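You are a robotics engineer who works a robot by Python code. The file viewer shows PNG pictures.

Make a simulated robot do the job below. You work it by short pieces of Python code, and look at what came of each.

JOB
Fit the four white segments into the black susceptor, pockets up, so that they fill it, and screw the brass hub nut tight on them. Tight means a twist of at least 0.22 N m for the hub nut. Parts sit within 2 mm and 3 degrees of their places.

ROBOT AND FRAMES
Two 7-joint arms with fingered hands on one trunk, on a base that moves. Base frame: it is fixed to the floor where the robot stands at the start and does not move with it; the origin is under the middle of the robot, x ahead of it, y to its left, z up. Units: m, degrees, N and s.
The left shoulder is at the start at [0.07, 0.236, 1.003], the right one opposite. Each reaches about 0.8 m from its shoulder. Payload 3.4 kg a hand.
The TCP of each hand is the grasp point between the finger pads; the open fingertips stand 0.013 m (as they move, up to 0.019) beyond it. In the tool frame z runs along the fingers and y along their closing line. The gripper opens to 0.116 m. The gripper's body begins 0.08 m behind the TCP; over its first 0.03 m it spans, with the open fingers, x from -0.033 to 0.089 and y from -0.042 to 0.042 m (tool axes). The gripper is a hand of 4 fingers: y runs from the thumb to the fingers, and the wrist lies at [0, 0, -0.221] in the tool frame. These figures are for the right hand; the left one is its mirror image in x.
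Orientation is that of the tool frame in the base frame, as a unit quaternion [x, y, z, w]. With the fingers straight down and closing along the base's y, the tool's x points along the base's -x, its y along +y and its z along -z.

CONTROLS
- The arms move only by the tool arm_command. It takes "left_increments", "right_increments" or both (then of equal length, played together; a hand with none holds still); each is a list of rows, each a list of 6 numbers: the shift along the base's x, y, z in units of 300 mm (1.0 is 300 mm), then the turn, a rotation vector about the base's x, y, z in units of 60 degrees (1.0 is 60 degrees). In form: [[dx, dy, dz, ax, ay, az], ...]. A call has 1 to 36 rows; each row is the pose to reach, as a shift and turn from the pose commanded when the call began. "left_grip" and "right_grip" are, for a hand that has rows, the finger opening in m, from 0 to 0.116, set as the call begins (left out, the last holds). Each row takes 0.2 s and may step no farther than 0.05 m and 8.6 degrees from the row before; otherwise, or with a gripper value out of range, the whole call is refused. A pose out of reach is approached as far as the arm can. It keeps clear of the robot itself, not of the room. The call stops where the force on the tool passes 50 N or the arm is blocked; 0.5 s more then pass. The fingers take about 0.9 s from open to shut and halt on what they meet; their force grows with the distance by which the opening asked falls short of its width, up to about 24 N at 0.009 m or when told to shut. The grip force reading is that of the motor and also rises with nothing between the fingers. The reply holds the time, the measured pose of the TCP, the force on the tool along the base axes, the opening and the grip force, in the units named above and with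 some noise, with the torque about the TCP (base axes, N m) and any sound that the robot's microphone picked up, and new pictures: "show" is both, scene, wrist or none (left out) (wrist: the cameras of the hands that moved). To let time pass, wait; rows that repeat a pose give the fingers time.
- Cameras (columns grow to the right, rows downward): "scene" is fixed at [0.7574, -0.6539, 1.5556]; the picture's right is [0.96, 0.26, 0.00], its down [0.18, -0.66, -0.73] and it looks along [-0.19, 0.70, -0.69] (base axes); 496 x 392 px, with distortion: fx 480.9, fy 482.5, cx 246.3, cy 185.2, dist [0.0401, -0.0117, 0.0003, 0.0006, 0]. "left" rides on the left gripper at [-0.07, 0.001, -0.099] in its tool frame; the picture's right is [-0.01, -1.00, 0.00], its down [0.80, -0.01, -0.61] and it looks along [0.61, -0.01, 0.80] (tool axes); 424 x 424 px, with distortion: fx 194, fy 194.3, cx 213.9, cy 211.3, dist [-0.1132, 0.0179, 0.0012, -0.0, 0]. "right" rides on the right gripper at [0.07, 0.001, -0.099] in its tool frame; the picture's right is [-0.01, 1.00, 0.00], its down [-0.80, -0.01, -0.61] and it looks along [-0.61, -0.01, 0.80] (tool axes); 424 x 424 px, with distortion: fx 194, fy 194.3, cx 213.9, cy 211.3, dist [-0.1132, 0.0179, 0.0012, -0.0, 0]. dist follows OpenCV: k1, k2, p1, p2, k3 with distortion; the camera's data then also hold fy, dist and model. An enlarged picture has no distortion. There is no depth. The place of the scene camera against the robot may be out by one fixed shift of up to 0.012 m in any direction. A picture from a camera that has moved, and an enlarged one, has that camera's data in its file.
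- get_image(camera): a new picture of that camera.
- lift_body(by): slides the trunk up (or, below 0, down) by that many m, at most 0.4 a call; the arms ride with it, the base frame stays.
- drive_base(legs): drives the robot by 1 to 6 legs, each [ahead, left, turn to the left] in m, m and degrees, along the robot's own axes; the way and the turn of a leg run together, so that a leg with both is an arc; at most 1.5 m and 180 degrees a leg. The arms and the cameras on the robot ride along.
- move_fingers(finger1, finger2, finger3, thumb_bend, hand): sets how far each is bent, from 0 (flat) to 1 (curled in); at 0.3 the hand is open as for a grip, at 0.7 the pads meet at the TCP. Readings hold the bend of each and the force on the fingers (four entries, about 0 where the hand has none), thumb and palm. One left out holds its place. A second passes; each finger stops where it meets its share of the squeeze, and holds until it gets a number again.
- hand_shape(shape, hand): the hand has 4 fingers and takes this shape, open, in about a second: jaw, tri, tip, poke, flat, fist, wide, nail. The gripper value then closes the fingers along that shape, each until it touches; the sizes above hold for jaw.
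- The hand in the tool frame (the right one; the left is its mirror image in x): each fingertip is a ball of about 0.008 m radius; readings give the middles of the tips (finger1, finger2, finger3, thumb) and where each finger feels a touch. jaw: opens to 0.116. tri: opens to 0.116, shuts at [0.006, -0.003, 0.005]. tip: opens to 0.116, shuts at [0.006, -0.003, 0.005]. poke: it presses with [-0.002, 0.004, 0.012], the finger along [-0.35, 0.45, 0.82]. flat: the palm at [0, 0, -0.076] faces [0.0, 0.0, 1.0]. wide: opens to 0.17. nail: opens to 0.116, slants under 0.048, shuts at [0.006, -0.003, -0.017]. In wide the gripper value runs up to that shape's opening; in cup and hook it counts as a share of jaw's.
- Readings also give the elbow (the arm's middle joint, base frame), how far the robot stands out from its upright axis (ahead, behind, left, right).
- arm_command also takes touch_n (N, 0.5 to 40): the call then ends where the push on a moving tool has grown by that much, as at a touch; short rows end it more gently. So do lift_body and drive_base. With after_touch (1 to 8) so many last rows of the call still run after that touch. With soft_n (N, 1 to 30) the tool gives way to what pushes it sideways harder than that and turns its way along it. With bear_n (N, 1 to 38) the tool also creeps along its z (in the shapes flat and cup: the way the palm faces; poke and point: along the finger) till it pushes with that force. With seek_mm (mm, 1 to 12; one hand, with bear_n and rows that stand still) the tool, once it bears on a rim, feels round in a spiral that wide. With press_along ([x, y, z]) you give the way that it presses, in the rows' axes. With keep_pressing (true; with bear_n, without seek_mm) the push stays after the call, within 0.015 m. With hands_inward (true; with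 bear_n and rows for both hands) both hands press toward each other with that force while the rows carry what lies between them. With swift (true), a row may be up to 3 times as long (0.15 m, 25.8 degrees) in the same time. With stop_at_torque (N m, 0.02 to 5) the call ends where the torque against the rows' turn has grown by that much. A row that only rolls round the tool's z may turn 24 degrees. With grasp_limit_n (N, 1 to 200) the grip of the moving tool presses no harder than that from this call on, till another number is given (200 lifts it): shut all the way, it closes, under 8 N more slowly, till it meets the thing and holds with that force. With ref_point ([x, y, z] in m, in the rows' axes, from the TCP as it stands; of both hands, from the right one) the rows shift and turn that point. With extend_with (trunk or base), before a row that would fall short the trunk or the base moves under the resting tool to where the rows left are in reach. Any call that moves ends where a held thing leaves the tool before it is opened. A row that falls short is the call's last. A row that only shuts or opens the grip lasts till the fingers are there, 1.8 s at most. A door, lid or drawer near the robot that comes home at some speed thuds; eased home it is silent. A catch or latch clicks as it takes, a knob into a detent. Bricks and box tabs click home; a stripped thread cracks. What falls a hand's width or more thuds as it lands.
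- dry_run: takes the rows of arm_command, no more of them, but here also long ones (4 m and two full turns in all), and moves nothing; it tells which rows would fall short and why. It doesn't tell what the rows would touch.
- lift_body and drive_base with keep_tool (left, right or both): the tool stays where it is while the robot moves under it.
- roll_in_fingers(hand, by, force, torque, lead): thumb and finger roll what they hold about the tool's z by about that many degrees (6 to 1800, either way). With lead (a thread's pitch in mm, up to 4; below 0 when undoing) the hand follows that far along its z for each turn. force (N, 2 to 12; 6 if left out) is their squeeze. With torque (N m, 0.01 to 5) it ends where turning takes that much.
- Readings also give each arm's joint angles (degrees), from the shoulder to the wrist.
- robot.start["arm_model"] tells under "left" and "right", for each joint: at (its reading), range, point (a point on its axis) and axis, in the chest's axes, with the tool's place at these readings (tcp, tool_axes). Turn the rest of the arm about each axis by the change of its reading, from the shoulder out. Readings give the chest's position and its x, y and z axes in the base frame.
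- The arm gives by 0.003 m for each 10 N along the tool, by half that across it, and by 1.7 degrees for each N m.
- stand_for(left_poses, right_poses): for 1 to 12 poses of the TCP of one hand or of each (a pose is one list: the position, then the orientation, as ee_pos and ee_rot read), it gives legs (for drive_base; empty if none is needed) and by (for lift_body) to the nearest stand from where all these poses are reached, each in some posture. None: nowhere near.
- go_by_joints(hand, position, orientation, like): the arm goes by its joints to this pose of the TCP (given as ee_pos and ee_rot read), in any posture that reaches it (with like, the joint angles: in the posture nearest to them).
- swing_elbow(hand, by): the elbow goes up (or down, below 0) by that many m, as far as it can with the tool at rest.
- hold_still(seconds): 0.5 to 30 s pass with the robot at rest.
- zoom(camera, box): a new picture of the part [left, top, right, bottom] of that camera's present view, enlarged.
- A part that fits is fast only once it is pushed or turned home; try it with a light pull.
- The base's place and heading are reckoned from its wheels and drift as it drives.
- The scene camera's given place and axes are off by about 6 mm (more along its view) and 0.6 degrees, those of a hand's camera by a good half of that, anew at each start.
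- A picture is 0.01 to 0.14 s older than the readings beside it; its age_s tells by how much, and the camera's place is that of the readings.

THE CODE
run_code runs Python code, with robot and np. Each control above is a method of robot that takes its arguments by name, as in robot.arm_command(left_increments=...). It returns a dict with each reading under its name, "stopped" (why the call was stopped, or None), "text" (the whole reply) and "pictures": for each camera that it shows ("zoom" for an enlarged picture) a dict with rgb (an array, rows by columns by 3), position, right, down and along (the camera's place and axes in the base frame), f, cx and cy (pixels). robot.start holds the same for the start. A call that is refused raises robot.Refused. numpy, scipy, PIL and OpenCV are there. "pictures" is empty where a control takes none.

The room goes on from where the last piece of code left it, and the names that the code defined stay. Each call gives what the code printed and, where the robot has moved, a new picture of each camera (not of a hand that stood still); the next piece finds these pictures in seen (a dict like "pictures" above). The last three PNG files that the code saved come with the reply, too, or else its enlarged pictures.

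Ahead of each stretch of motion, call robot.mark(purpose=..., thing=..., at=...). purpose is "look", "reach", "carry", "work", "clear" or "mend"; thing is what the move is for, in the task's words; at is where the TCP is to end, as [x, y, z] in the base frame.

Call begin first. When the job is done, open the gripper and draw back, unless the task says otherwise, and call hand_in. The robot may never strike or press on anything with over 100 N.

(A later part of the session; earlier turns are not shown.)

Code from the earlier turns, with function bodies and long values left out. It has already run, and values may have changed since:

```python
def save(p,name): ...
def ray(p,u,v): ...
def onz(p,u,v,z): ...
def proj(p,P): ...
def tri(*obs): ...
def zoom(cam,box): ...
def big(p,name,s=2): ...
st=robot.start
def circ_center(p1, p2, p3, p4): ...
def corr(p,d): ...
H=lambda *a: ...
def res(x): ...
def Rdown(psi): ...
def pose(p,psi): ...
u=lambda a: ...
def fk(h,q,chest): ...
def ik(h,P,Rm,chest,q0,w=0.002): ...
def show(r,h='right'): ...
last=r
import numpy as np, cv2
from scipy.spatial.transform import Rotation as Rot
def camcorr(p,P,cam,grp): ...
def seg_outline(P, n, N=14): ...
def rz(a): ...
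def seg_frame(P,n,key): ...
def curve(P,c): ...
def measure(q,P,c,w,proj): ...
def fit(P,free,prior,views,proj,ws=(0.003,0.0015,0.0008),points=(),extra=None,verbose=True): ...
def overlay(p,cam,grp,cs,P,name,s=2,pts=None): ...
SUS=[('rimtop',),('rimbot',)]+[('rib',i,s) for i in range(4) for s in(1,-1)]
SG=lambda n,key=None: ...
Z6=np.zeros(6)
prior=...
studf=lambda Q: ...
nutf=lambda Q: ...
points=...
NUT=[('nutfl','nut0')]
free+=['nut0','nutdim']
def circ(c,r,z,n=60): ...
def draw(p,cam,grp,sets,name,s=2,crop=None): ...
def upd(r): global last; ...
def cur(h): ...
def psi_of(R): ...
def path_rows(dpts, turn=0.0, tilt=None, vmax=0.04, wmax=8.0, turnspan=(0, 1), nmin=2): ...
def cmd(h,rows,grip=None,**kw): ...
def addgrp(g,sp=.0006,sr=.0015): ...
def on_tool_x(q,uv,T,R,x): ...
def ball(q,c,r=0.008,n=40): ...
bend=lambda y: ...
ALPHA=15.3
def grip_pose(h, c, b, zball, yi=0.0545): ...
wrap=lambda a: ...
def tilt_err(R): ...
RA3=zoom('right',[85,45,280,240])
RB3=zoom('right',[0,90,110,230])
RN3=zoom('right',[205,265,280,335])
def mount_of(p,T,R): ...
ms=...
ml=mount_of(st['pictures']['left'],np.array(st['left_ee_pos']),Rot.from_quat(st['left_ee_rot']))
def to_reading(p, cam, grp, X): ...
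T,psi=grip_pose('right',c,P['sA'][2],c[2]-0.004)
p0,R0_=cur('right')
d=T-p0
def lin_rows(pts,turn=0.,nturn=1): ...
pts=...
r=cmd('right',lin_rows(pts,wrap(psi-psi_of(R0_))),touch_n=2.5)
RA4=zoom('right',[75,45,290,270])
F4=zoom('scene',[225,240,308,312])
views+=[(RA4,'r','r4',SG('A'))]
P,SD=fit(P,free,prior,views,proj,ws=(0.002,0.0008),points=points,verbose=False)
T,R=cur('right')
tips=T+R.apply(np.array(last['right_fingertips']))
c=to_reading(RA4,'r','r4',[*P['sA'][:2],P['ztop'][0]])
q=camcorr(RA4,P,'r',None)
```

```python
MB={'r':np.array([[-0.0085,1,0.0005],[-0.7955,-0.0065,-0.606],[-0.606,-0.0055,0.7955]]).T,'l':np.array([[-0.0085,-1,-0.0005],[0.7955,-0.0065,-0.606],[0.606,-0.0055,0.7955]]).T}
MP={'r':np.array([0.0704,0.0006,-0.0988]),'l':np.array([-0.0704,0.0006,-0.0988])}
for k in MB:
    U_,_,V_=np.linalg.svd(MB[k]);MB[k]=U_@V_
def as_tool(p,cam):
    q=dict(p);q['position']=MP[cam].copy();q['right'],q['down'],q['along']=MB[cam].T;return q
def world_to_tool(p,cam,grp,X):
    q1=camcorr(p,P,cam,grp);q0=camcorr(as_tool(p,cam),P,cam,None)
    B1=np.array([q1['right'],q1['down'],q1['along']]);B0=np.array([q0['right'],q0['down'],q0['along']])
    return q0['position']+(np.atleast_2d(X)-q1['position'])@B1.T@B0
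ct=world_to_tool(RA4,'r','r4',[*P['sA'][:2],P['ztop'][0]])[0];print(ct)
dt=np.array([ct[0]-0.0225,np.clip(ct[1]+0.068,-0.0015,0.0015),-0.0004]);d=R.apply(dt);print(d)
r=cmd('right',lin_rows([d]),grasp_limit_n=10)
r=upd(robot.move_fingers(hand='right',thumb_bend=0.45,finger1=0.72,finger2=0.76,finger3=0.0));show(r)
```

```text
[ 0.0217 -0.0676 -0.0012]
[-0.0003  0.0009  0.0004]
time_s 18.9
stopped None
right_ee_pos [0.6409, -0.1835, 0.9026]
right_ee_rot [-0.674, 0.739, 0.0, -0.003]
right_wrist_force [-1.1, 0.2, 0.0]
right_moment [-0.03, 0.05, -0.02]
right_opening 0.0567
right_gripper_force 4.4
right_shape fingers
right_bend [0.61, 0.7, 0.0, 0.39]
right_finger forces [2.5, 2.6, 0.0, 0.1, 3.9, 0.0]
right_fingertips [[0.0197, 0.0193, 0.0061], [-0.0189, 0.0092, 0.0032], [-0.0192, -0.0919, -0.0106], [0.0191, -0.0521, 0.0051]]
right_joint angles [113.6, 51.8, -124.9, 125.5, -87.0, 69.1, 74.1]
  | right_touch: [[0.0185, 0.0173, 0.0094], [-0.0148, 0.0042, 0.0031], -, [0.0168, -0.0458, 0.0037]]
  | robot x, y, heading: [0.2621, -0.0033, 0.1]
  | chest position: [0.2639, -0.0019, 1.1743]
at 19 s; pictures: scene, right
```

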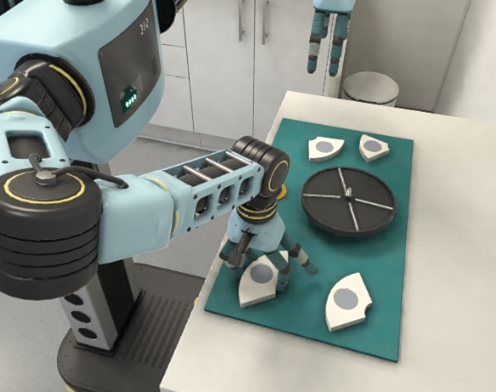

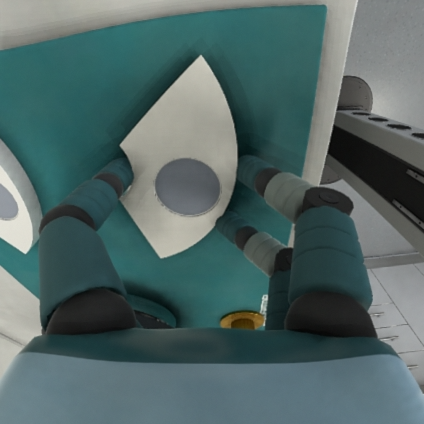

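```python
robot.mark(purpose='carry',thing='white segment (114 degrees)',at=[0.818,0.046,0.944])
r=cmd('right',lin_rows([[0,0,.003],[0,0,.009],[0,0,.017],[0,0,.025]]));show(r)
HA=zoom('right',[75,45,290,270]);F4=zoom('scene',[220,225,320,312]);big(F4,'b.png')
def fit_held(p,cam,n,init,ws=(0.004,0.002,0.0008),key='h'):
    # pose of a held segment in a tool frame turned upright (x, -y, -z), so that its top faces +z
    F=np.diag([1.,-1,-1]);q=as_tool(p,cam)
    q['position']=F@q['position']
    for k in('right','down','along'):q[k]=F@q[k]
    Q=dict(P);Q[key]=np.array(init,float)
    Q,SD=fit(Q,[key],{},[(q,cam,None,SG(n,key))],proj,ws=ws)
    return Q[key],SD[key],q,Q
hA,sd,q,Q=fit_held(HA,'r','A',[0.0225,0.067,0.0012,-90-ALPHA,0,0]);print(hA,sd)
overlay(q,'r',None,SG('A','h'),Q,'a.png')
```

```text
time_s 20.4
stopped None
right_ee_pos [0.6411, -0.1838, 0.928]
right_ee_rot [-0.674, 0.739, 0.0, -0.002]
right_wrist_force [0.2, 0.2, -1.4]
right_moment [0.04, 0.01, -0.02]
right_opening 0.0566
right_gripper_force 4.1
right_shape fingers
right_bend [0.62, 0.7, 0.0, 0.39]
right_finger forces [1.5, 2.6, 0.1, 0.1, 4.1, 0.1]
right_fingertips [[0.0197, 0.0193, 0.0061], [-0.0189, 0.0092, 0.0032], [-0.0192, -0.0919, -0.0106], [0.0191, -0.0521, 0.0051]]
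right_joint angles [116.2, 53.2, -122.5, 126.3, -83.7, 72.3, 73.2]
  | right_touch: [[0.0186, 0.013, 0.006], [-0.0147, 0.0028, 0.0035], -, [0.0168, -0.0464, 0.0031]]
  | right joints allow a turn about the tool's z of: [100.0, -240.0]
  | robot x, y, heading: [0.2621, -0.0033, 0.1]
  | chest position: [0.2644, -0.002, 1.1742]
[(57, 0.03)]
[   0.0233    0.0679    0.0003 -106.7417    0.6484    1.4767] [0.0001 0.0001 0.0004 0.1359 0.65   0.2932]
at 20 s; pictures: scene, right, b.png, a.png
```

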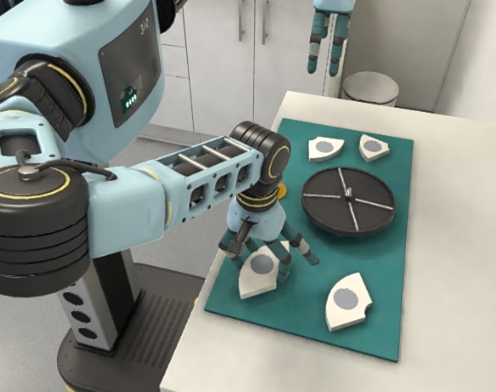

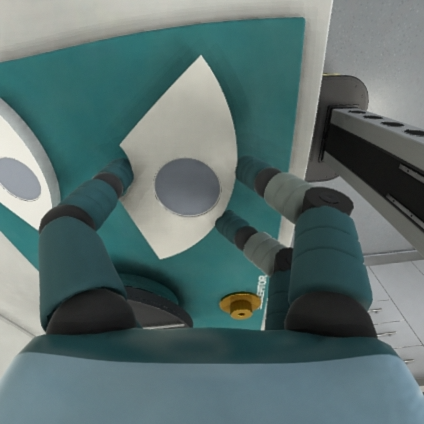

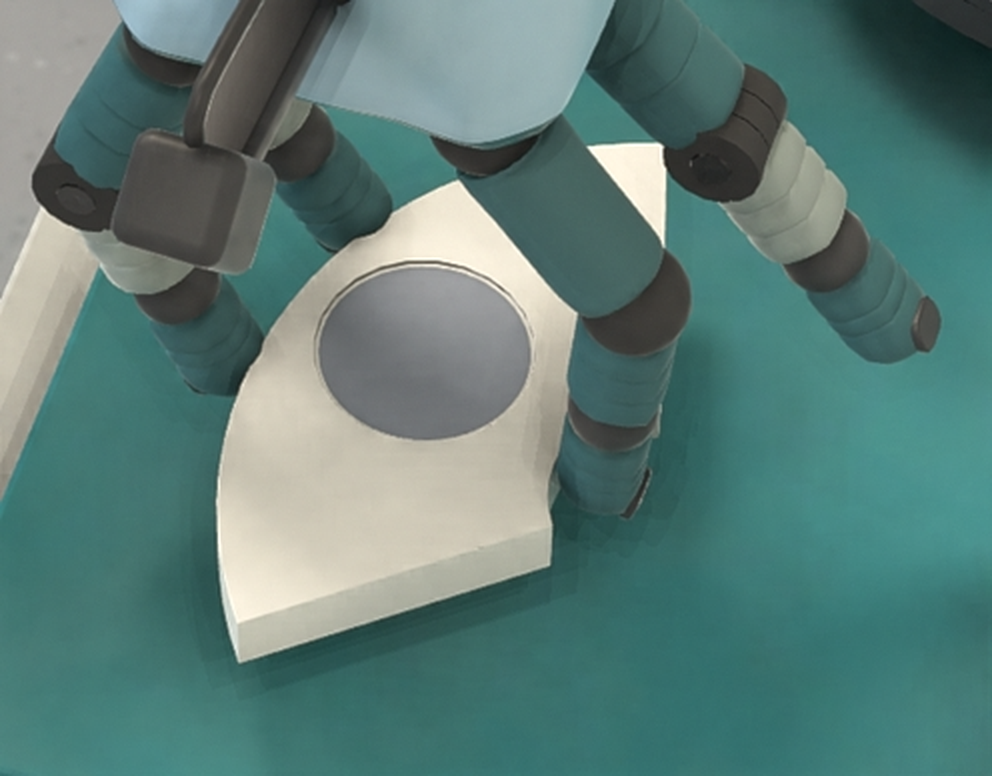

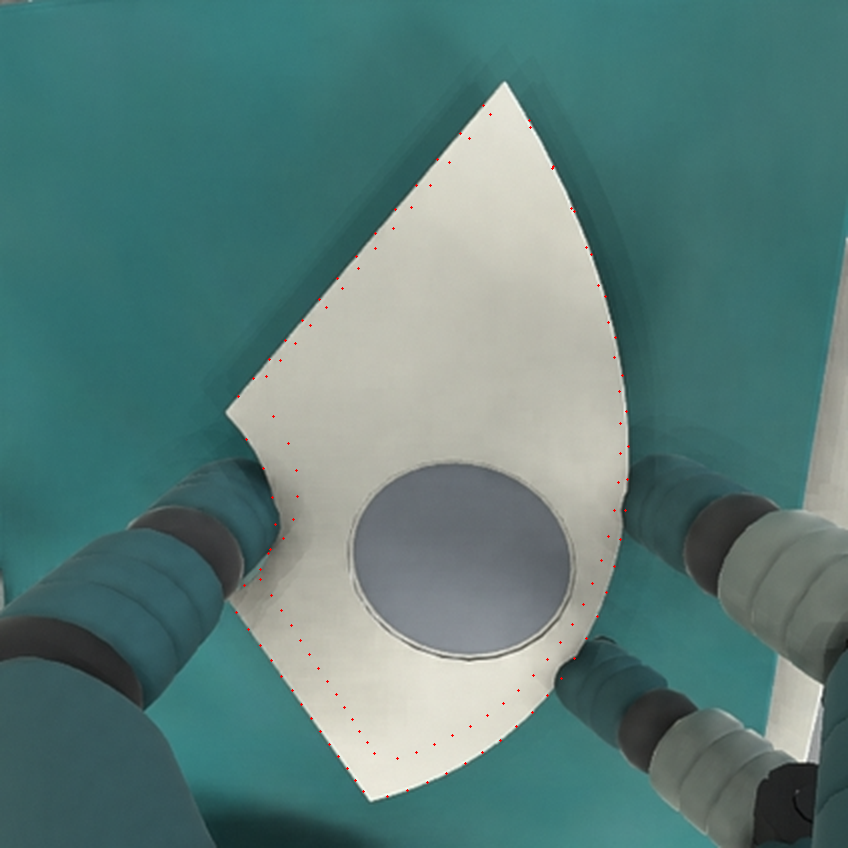

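```python
Fl=np.diag([1.,-1,-1])
def tool_for(hp,ow,b):
    o,Rh=seg_frame({'k':hp},None,'k');Rt=Fl@Rh;ot=Fl@o
    Rw=rz(b)@Rt.T
    return np.array(ow)-Rw@ot,Rot.from_matrix(Rw)
def smooth_path(pts,rad=0.04):
    pts=[np.array(p,float) for p in pts];out=[pts[0]]
    for i in range(1,len(pts)-1):
        a,b,c=pts[i-1],pts[i],pts[i+1]
        ra=min(rad,np.linalg.norm(a-b)*(0.9 if i==1 else 0.5));rc=min(rad,np.linalg.norm(c-b)*(0.9 if i==len(pts)-2 else 0.5))
        p=b+(a-b)/np.linalg.norm(a-b)*ra;q=b+(c-b)/np.linalg.norm(c-b)*rc
        out+=[(1-t)**2*p+2*t*(1-t)*b+t*t*q for t in np.linspace(0,1,15)]
    out=np.array(out+[pts[-1]]);s=np.r_[0,np.cumsum(np.linalg.norm(np.diff(out,axis=0),axis=1))]
    ss=np.linspace(0,s[-1],400)
    return np.stack([np.interp(ss,s,out[:,j]) for j in range(3)],1)
def plan(h,pts,Rt=None,turn=None,span=(0,1),vmax=0.035,wmax=8.0,n=None,rad=0.04,start=None):
    p0,R0=start or cur(h);X=smooth_path([p0]+list(pts),rad);f=np.linspace(0,1,len(X))
    g=np.clip((f-span[0])/(span[1]-span[0]),0,1)
    if Rt is None:Rt=R0
    dpsi=wrap(psi_of(Rt)-psi_of(R0))
    if turn is not None: dpsi+=360*np.round((turn-dpsi)/360)
    rest=((Rot.from_rotvec([0,0,np.radians(dpsi)])*R0).inv()*Rt).as_rotvec()
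    cost=np.maximum(np.linalg.norm(np.diff(X,axis=0),axis=1)/vmax,np.abs(np.diff(g))*abs(dpsi)/wmax)+1e-9
    tau=np.r_[0,np.cumsum(cost)];N=n or min(36,max(2,int(np.ceil(tau[-1]+2))))
    t=np.arange(1,N+1)/N;a=min(0.45,2/N);vv=1/(1-a)
    s=np.where(t<a,vv*t*t/(2*a),np.where(t>1-a,1-vv*(1-t)**2/(2*a),vv*(t-a/2)))*tau[-1]
    rows=[];poses=[]
    for x in s:
        pos=np.array([np.interp(x,tau,X[:,j]) for j in range(3)]);gg=np.interp(x,tau,g)
        Rk=Rot.from_rotvec([0,0,np.radians(dpsi*gg)])*R0*Rot.from_rotvec(rest*gg)
        rv=(Rk*R0.inv()).as_rotvec();an=np.linalg.norm(rv)
        if abs(dpsi*gg)>90 and rv[2]*dpsi<0: rv=rv/an*(an-2*np.pi)
        rows.append([float(v) for v in(*((pos-p0)/0.3),*(np.degrees(rv)/60))]);poses.append((pos,Rk))
    return rows,poses
def bay(n):
    i={'A':0,'C':1,'B':2,'D':3}[n];rb=P['ribs'];a=rb[i];b=rb[(i+1)%4]
    return a+((b-a)%360)/2
zfloor=lambda:P['sus'][2]+P['rim'][1]-0.0038
def clearance(poses,hp,n,h):
    pts,_=seg_outline(P,n);o,Rh=seg_frame({'k':hp},None,'k')
    loc=np.vstack([(np.c_[pts,np.full(len(pts),-0.012)]@Rh.T+o)@Fl,np.array(last[h+'_fingertips'])+[0,0,0.01]])
    out=[]
    for pos,Rk in poses:
        W=pos+Rk.apply(loc);rr=np.linalg.norm(W[:,:2]-P['sus'][:2],axis=1)
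        out.append((round(1000*(W[:,2].min()-zfloor())),round(1000*rr.min())))
    return out
b=bay('A');T,Rt=tool_for(hA,[*(P['sus'][:2]+0.004*u(b)),zfloor()+0.012+0.013],b);print(b,T,psi_of(Rt),tilt_err(Rt))
p0,_=cur('right')
rowsR,poses=plan('right',[[p0[0],p0[1],1.0],[T[0],T[1],1.0],T],Rt,span=(0.08,0.88),vmax=0.03)
print(len(rowsR),clearance(poses,hA,'A','right'))
rowsL,_=plan('left',[[0.69,0.26,1.07]],Rdown(157),n=len(rowsR)//2+2);rowsL+=[rowsL[-1]]*(len(rowsR)-len(rowsL))
print(robot.dry_run(right_increments=rowsR,left_increments=rowsL)['text'])
```

```text
51.86490012669347 [0.8202 0.0501 0.9541] 68.59819589423708 [-0.0199 -0.0199 -0.    ]
18 [(-10, 154), (12, 154), (35, 154), (51, 142), (55, 126), (55, 111), (55, 97), (55, 82), (55, 66), (55, 43), (55, 22), (55, 10), (55, 11), (55, 24), (54, 1), (38, 15), (17, 20), (9, 20)]
every row is in reach
left fingertips at the last pose, as now bent (base frame): [[0.635, 0.304, 1.066], [0.62, 0.269, 1.066], [0.742, 0.217, 1.066], [0.757, 0.252, 1.066]]
right fingertips at the last pose, as now bent (base frame): [[0.81, 0.076, 0.948], [0.842, 0.052, 0.95], [0.805, -0.042, 0.963], [0.784, 0.009, 0.948]]
at 20 s; pictures: scene
```

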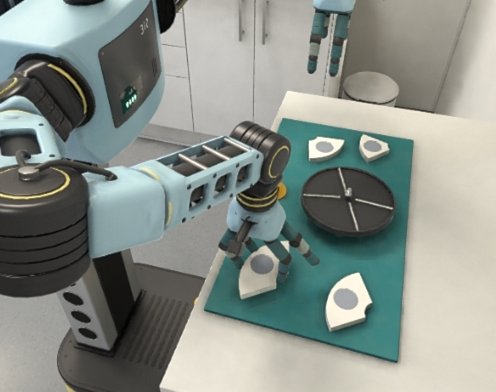

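```python
r=upd(robot.arm_command(right_increments=rowsR,left_increments=rowsL));show(r);print(r['left_ee_pos'],r['left_joint angles'])
HA=zoom('right',[40,30,300,290]);big(HA,'a.png');F4=zoom('scene',[295,140,405,240]);big(F4,'b.png')
```

```text
time_s 25.5
stopped None
right_ee_pos [0.8201, 0.0522, 0.9543]
right_ee_rot [0.187, 0.982, 0.004, -0.009]
right_wrist_force [-0.1, -0.9, -1.9]
right_moment [0.0, -0.03, 0.03]
right_opening 0.0566
right_gripper_force 4.4
right_shape fingers
right_bend [0.62, 0.7, 0.0, 0.39]
right_finger forces [1.6, 2.6, 0.1, 0.1, 4.1, 0.1]
right_fingertips [[0.0197, 0.0193, 0.0061], [-0.0189, 0.0092, 0.0032], [-0.0192, -0.0919, -0.0106], [0.0191, -0.0521, 0.0051]]
right_joint angles [100.8, -13.0, -117.9, 37.2, -58.0, 81.0, 156.5]
  | right_touch: [[0.019, 0.0129, 0.0063], [-0.0157, 0.0026, 0.0031], -, [0.0168, -0.0468, 0.0037]]
  | left joints allow a turn about the tool's z of: [190.0, -150.0]
  | right joints allow a turn about the tool's z of: [20.0, -330.0]
  | robot x, y, heading: [0.2621, -0.0033, 0.1]
  | chest position: [0.2647, 0.0003, 1.174]
[0.6877, 0.2596, 1.0704] [137.4, 58.2, -123.9, 110.9, -65.7, 89.8, 22.3]
at 25 s; pictures: scene, right, left, a.png, b.png
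```

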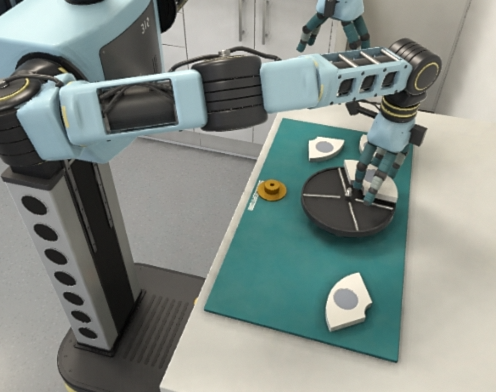

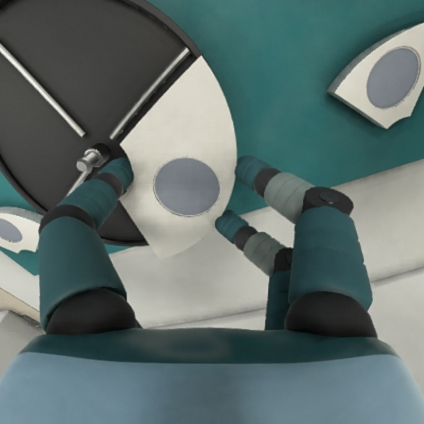

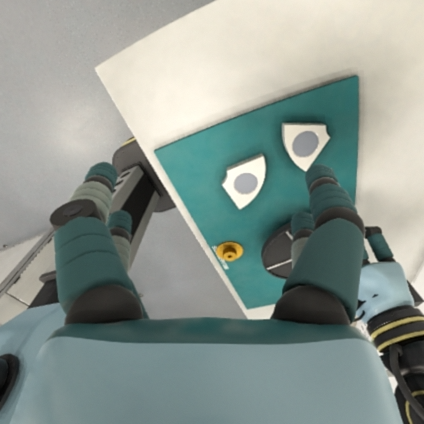

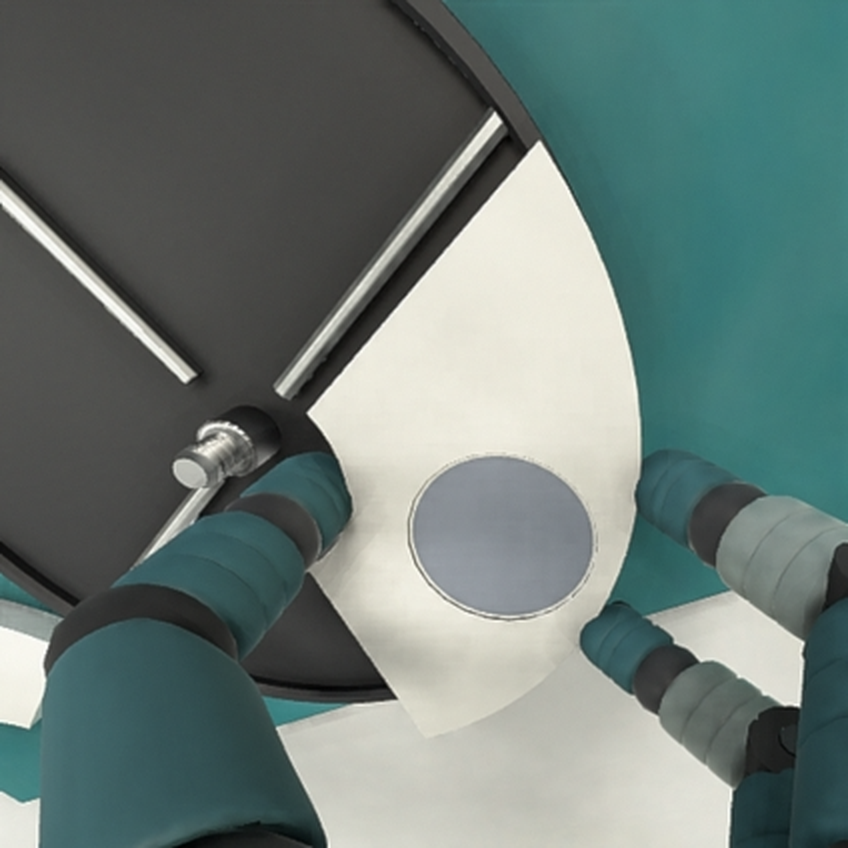

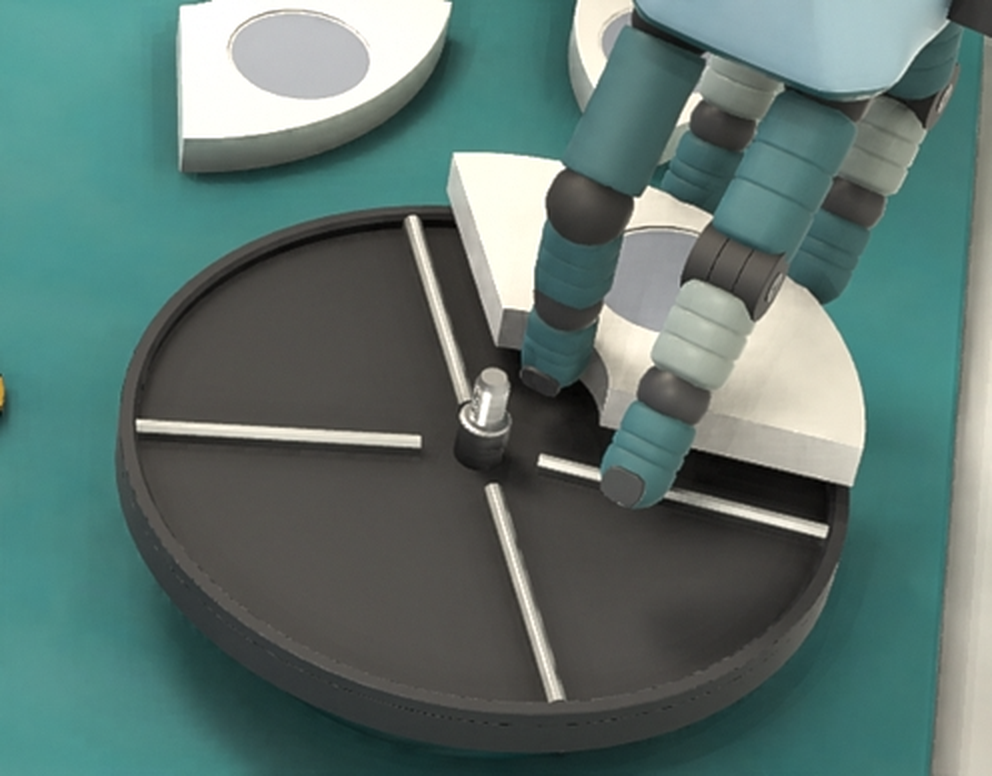

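```python
def held_world(hp,T,R):
    o,Rh=seg_frame({'k':hp},None,'k');Rw=R.as_matrix()@Fl@Rh;ow=T+R.apply(Fl@o)
    b=np.degrees(np.arctan2(Rw[1,0],Rw[0,0]));rv=Rot.from_matrix(Rw@rz(-b)).as_rotvec()
    return np.array([*ow,b,*np.degrees(rv[:2])])
def rel(h,n,hp,boxes,sbox=(298,150,400,238),others=(),ws=(0.003,0.0015,0.0008)):
    cam=h[0];ps=[zoom(h,b) for b in boxes];ps_=zoom('scene',sbox)
    Q=dict(P);Q['w']=held_world(hp,*cur(h));Q['g_x']=Z6.copy();Q['g_y']=Z6.copy()
    oth=[c for m in others for c in SG(m,'f'+m)[:1]]
    vs=[(p,cam,'x',SUS+SG(n,'w')+oth) for p in ps]+[(ps_,'s','y',SUS+SG(n,'w')+oth)]
    pr={'g_x':(Z6,[.002]*3+[.005]*3),'g_y':(Z6,[1e-4]*3+[2e-4]*3)}
    Q,SD=fit(Q,['w','g_x','g_y'],pr,vs,proj,ws=ws)
    w=Q['w'];b=bay(n);d=w[:2]-P['sus'][:2]
    print('radial %.2f tangential %.2f bottom over floor %.2f mm; yaw %.2f tilt'%(1e3*d@u(b),1e3*d@u(b+90),1e3*(w[2]-.012-zfloor()),wrap(w[3]-b)),w[4:],'g',Q['g_x'],Q['g_y'][:3],'sd',SD['w'])
    overlay(ps[0],cam,'x',SUS+SG(n,'w')[:1]+oth,Q,'a.png');overlay(ps_,'s','y',SUS+SG(n,'w')+oth,Q,'b.png')
    return w,Q,ps,ps_
w,Q,ps,ps_=rel('right','A',hA,[[0,0,260,260],[80,40,260,220]])
```

```text
[(120, 0.2), (63, 0.21), (154, 0.23)]
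radial 6.04 tangential 0.27 bottom over floor 11.78 mm; yaw -0.22 tilt [-0.5687 -0.2484] g [-0.0009  0.0015 -0.0003  0.0039 -0.0012  0.0014] [ 0.  0. -0.] sd [0.0001 0.0001 0.0002 0.0836 0.2078 0.2239]
at 25 s; pictures: a.png, b.png
```

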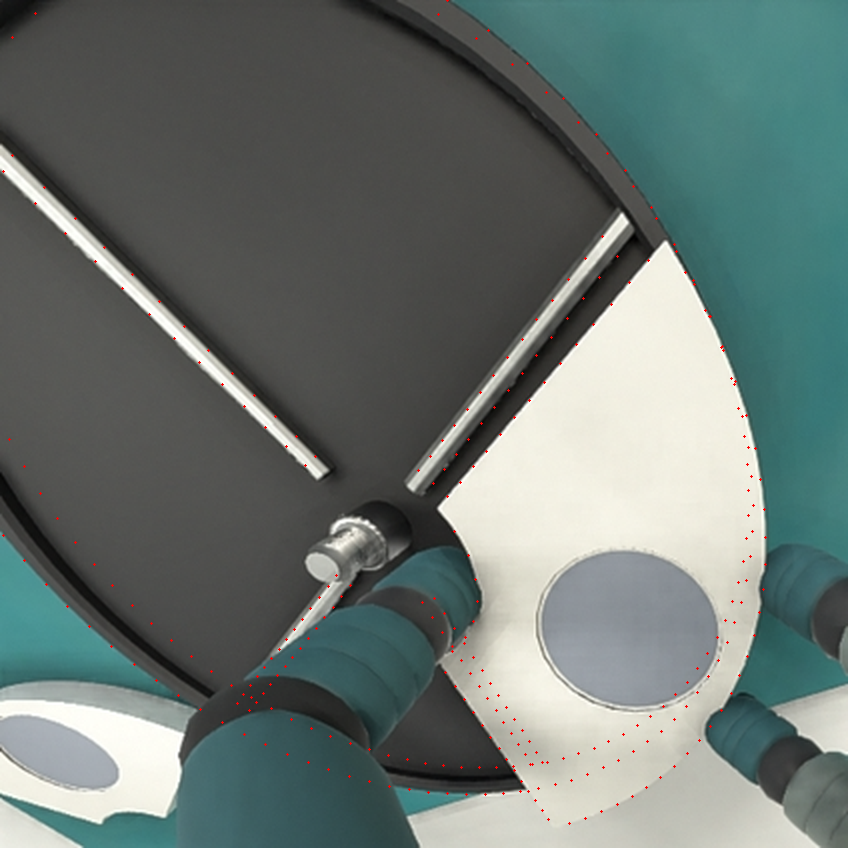

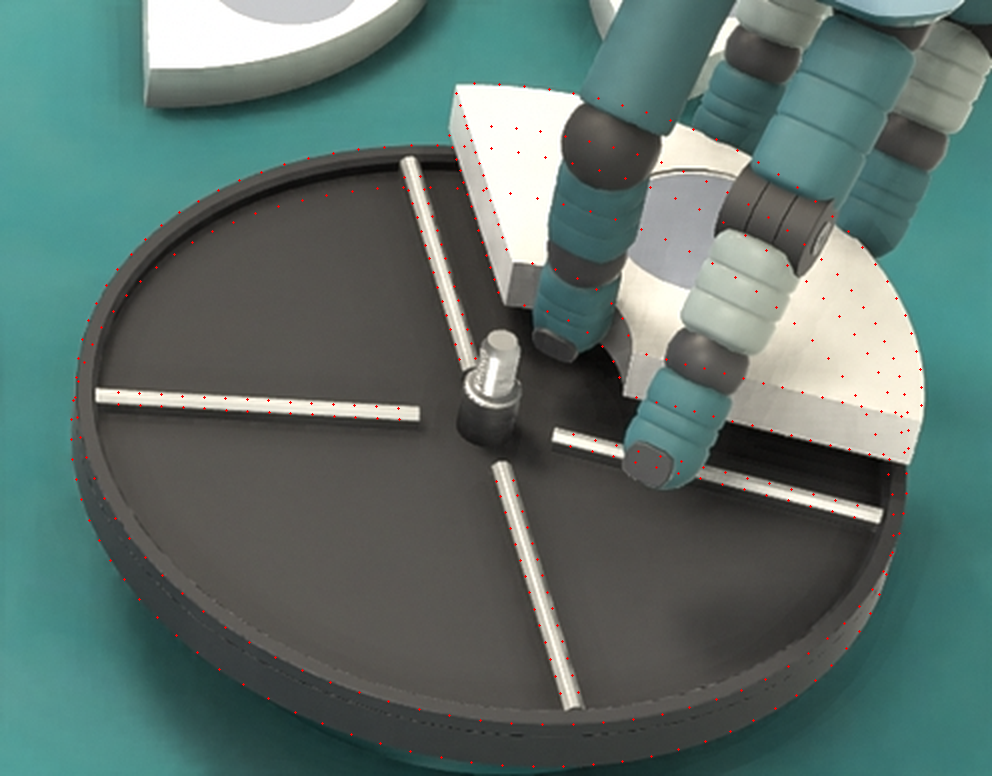

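```python
def correction(h,n,w,radial,height,level=1.0):
    T,R=cur(h);b=bay(n);o,Rw=seg_frame({'k':w},None,'k')
    dR=Rot.from_rotvec([-np.radians(w[4])*level,-np.radians(w[5])*level,np.radians(wrap(b-w[3]))])
    od=np.array([*(P['sus'][:2]+radial*u(b)),zfloor()+0.012+height])
    return od+dR.apply(T-o)-T,dR.as_rotvec()
def row(d,rv=(0,0,0)): return [float(v) for v in(*(np.array(d)/0.3),*(np.degrees(rv)/60))]
d,rv=correction('right','A',w,0.0005,0.0055);print(d,np.degrees(rv))
r=cmd('right',[row(d*f,rv*f) for f in(0.3,0.6,0.85,1)],touch_n=3);show(r)
w,Q,ps,ps_=rel('right','A',hA,[[0,0,260,260],[80,40,260,220]])
big(zoom('right',[65,125,145,205]),'c.png')
```

```text
[-0.0034 -0.0044 -0.0059] [0.5687 0.2484 0.2246]
time_s 26.7
stopped None
right_ee_pos [0.8175, 0.0455, 0.9476]
right_ee_rot [0.187, 0.982, 0.011, -0.013]
right_wrist_force [-0.1, 0.8, -1.3]
right_moment [0.01, -0.02, 0.0]
right_opening 0.0566
right_gripper_force 4.3
right_shape fingers
right_bend [0.62, 0.7, 0.0, 0.39]
right_finger forces [1.5, 2.6, 0.0, 0.0, 4.0, 0.0]
right_fingertips [[0.0197, 0.0193, 0.0061], [-0.0189, 0.0092, 0.0032], [-0.0192, -0.0919, -0.0106], [0.0191, -0.0521, 0.0051]]
right_joint angles [101.3, -10.3, -117.8, 41.7, -58.0, 79.1, 157.7]
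  | right_touch: [[0.0193, 0.0132, 0.0056], [-0.0157, 0.0023, 0.0026], -, [0.0165, -0.0474, 0.0041]]
  | right joints allow a turn about the tool's z of: [20.0, -330.0]
  | robot x, y, heading: [0.2621, -0.0033, 0.1]
  | chest position: [0.2647, 0.0001, 1.174]
[(127, 0.19), (72, 0.41), (154, 0.26)]
radial 0.33 tangential -0.58 bottom over floor 6.36 mm; yaw -0.11 tilt [-0.039 -0.068] g [-0.0004  0.0006  0.0012  0.0001 -0.0031  0.003 ] [0. 0. 0.] sd [0.0001 0.0001 0.0002 0.1032 0.2108 0.2282]
at 27 s; pictures: scene, right, a.png, b.png, c.png
```

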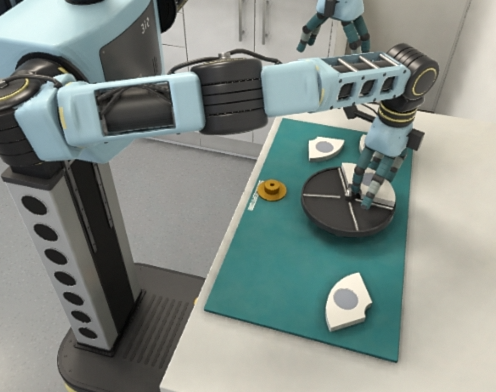

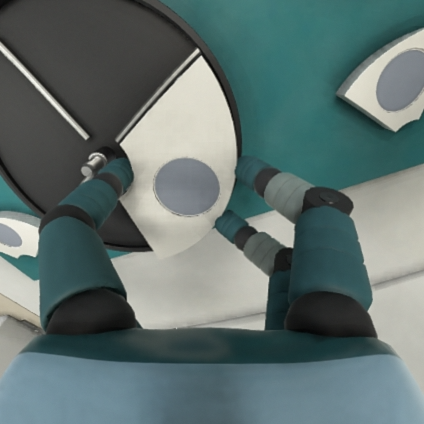

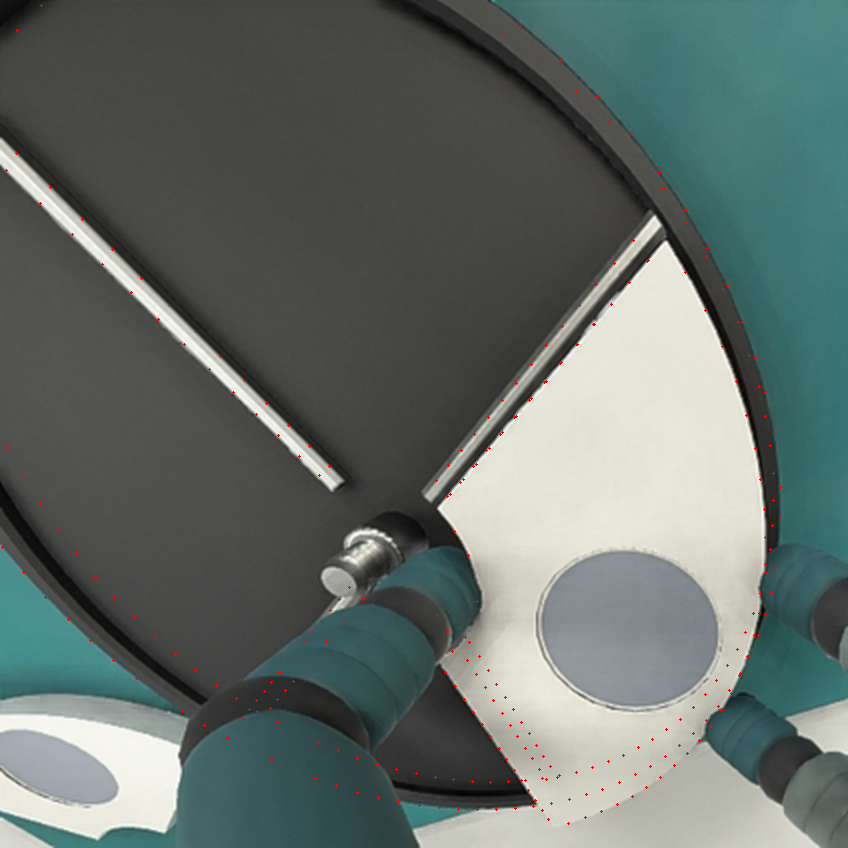

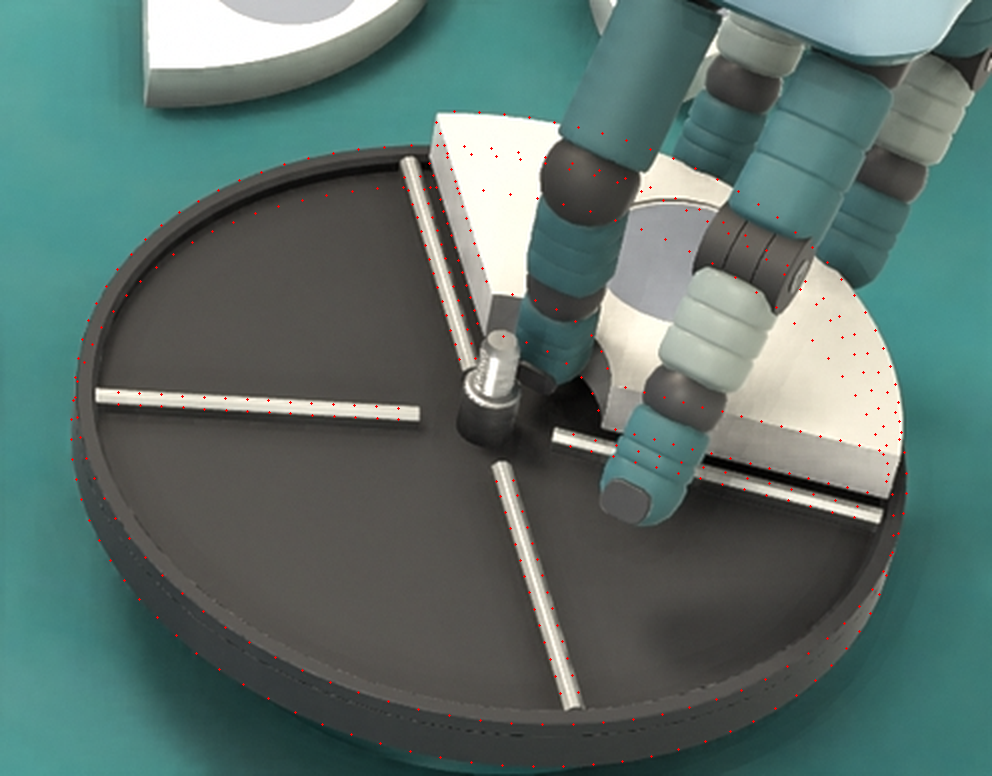

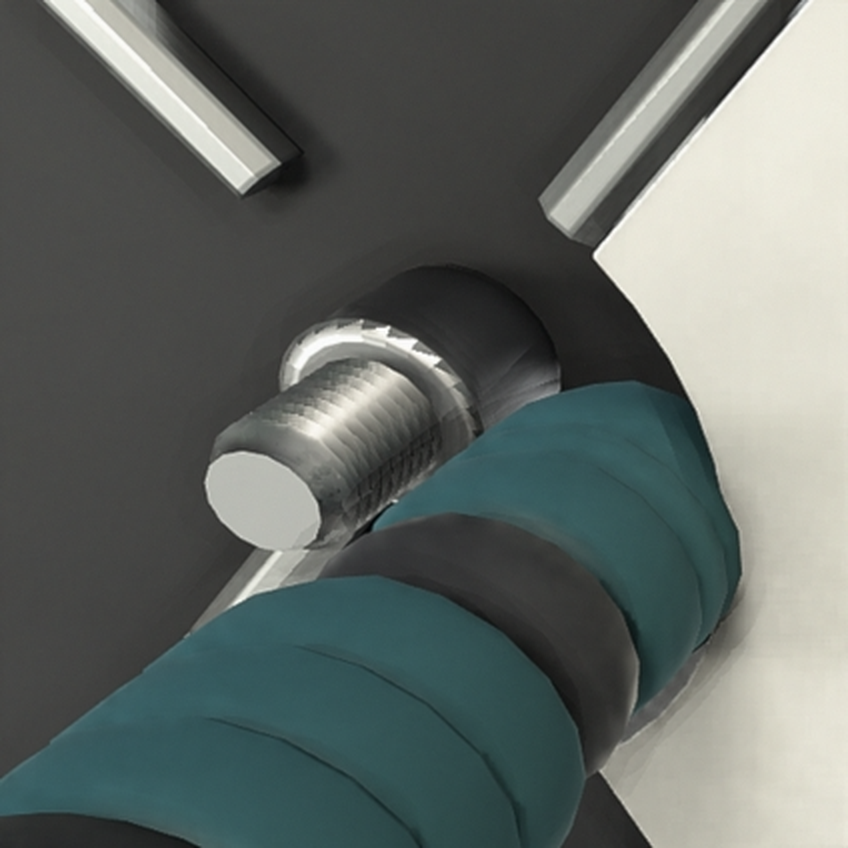

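```python
d,rv=correction('right','A',w,0.0005,-0.0015);print(d,np.degrees(rv))
N=8
r=cmd('right',[row([d[0],d[1],d[2]*(i+1)/N],rv) for i in range(N)],touch_n=3);show(r)
w,Q,ps,ps_=rel('right','A',hA,[[0,0,260,260],[80,40,260,220]])
```

```text
[-0.0005  0.0006 -0.0079] [0.039  0.068  0.1132]
time_s 28.7
stopped stopped in row 7 (right hand): the force on the tool changed by as much as was asked; the commanded pose now lies on the row's line, as far along as the tool got
right_ee_pos [0.8155, 0.0476, 0.9437]
right_ee_rot [0.182, 0.983, 0.012, -0.013]
right_wrist_force [-0.6, 0.3, 0.4]
right_moment [0.02, -0.01, -0.02]
right_opening 0.0566
right_gripper_force 5.2
right_shape fingers
right_bend [0.62, 0.7, 0.0, 0.39]
right_finger forces [1.7, 3.9, 0.1, 0.0, 4.3, 0.0]
right_fingertips [[0.0195, 0.0187, 0.0065], [-0.019, 0.0078, 0.0023], [-0.0192, -0.0919, -0.0106], [0.0191, -0.0521, 0.0051]]
right_joint angles [100.8, -10.2, -117.9, 41.8, -58.2, 78.7, 157.2]
  | right_touch: [[0.0192, 0.0136, 0.0059], [-0.0153, 0.0047, 0.0063], -, [0.018, -0.0471, 0.0039]]
  | right joints allow a turn about the tool's z of: [20.0, -330.0]
  | robot x, y, heading: [0.2621, -0.0033, 0.1]
  | chest position: [0.2644, 0.0002, 1.174]
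  | stopped in row 7 (right hand): the force on the tool changed by as much as was asked; the commanded pose now lies on the row's line, as far along as the tool got
[(107, 0.14), (62, 0.22), (142, 0.19)]
radial -2.34 tangential 2.13 bottom over floor 1.39 mm; yaw 0.17 tilt [ 0.1857 -0.9364] g [-0.0023  0.0006  0.0003  0.0062 -0.0033  0.0023] [ 0. -0.  0.] sd [0.0001 0.0001 0.0002 0.1105 0.262  0.2617]
at 29 s; pictures: scene, right, a.png, b.png
```

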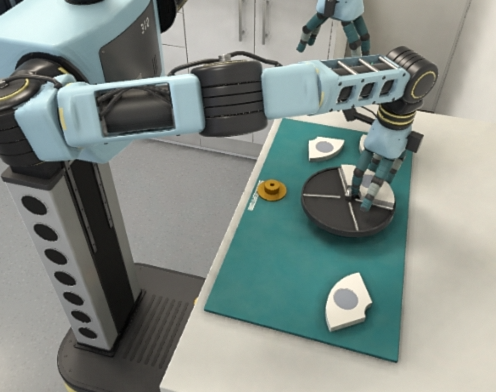

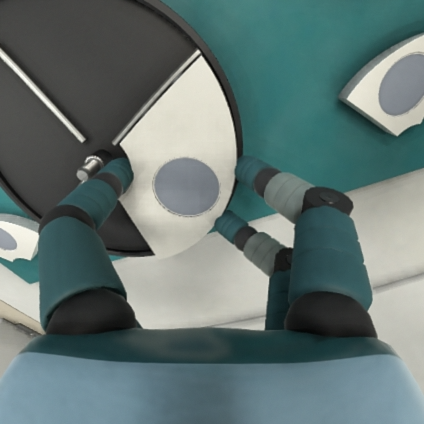

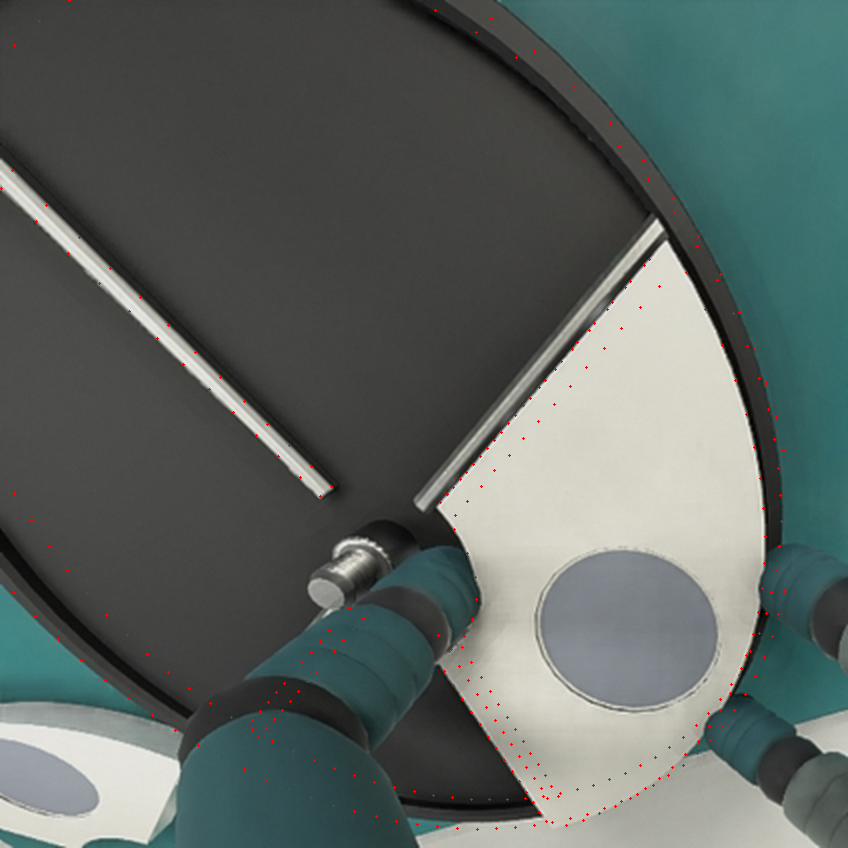

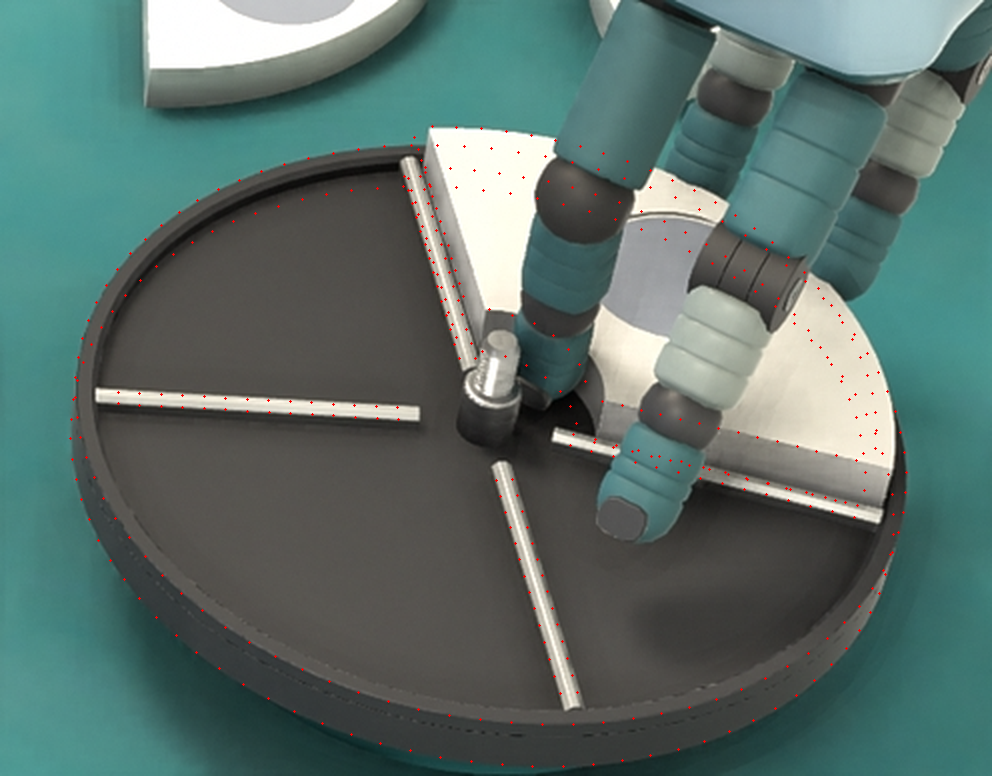

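```python
def tool_pose_from(p,cam,Q,grp):
    q1=camcorr(p,Q,cam,grp);q0=camcorr(as_tool(p,cam),Q,cam,None)
    B1=np.array([q1['right'],q1['down'],q1['along']]).T;B0=np.array([q0['right'],q0['down'],q0['along']]).T
    Rm=B1@B0.T;return q1['position']-Rm@q0['position'],Rot.from_matrix(Rm)
def rel(h,n,hp,boxes,sbox=(298,150,400,238),others=(),pics=None):
    cam=h[0]
    ps,ps_=pics or ([zoom(h,b) for b in boxes],zoom('scene',sbox))
    Q=dict(P);Q['g_x']=Z6.copy();Q['g_y']=Z6.copy()
    oth=[c for m in others for c in SG(m,'f'+m)[:1]]
    pr={'g_x':(Z6,[.002]*3+[.005]*3),'g_y':(Z6,[1e-4]*3+[2e-4]*3)}
    adj={'A':(0,1),'C':(1,2),'B':(2,3),'D':(3,0)}
    hid={(adj[m][0],1) for m in[n,*others]}|{(adj[m][1],-1) for m in[n,*others]}
    hid|={(i,-s) for i,s in hid if any(i in adj[m] for m in others)}
    sus=[c for c in SUS if c[0]!='rib' or (c[1],c[2]) not in hid]
    Q,SD=fit(Q,['g_x'],pr,[(p,cam,'x',sus+oth) for p in ps],proj,ws=(0.004,0.002,0.001),verbose=False)
    Q['w']=held_world(hp,*tool_pose_from(ps[0],cam,Q,'x'))
    vs=[(p,cam,'x',sus+SG(n,'w')[:1]+oth) for p in ps]
    pr['w']=(Q['w'].copy(),[.003]*3+[3,1.5,1.5])
    Q,SD=fit(Q,['w','g_x'],pr,vs,proj,ws=(0.0012,),verbose=False)
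    vs+=[(ps_,'s','y',sus+SG(n,'w')+oth)]
    Q,SD=fit(Q,['w','g_x','g_y'],pr,vs,proj,ws=(0.0012,0.0007))
    w=Q['w'];b=bay(n);d=w[:2]-P['sus'][:2]
    print('radial %.2f tangential %.2f bottom over floor %.2f mm; yaw %.2f tilt'%(1e3*d@u(b),1e3*d@u(b+90),1e3*(w[2]-.012-zfloor()),wrap(w[3]-b)),w[4:],'g',Q['g_x'],'sd',SD['w'])
    o,Rw=seg_frame(Q,n,'w');pts,_=seg_outline(P,n);hh=((np.c_[pts,np.full(len(pts),-.012)]@Rw.T+o)[:,2]-zfloor())*1e3
    print('bottom heights: outer ends %.1f %.1f, outer middle %.1f, notch %.1f'%(hh[0],hh[27],hh[14],hh[31]))
    overlay(ps[0],cam,'x',sus+SG(n,'w')[:1]+oth,Q,'a.png');overlay(ps_,'s','y',sus+SG(n,'w')+oth,Q,'b.png')
    return w,Q,ps,ps_
hA2,sd,q,Q=fit_held(ps[1],'r','A',hA,ws=(0.002,0.001));print(hA2)
w,Q,ps,ps_=rel('right','A',hA2,None,pics=(ps,ps_))
```

```text
[(38, 0.05)]
[   0.0236    0.068     0.0002 -107.077     1.0911    2.1009]
[(108, 0.16), (60, 0.25), (127, 0.16)]
radial -2.21 tangential 2.30 bottom over floor 1.41 mm; yaw 0.15 tilt [ 0.3034 -0.8608] g [-0.002   0.0008  0.0005  0.0066 -0.0003  0.0027] sd [0.0001 0.0001 0.0002 0.1128 0.2641 0.264 ]
bottom heights: outer ends 2.6 1.5, outer middle 2.5, notch 1.7
at 29 s; pictures: a.png, b.png
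```

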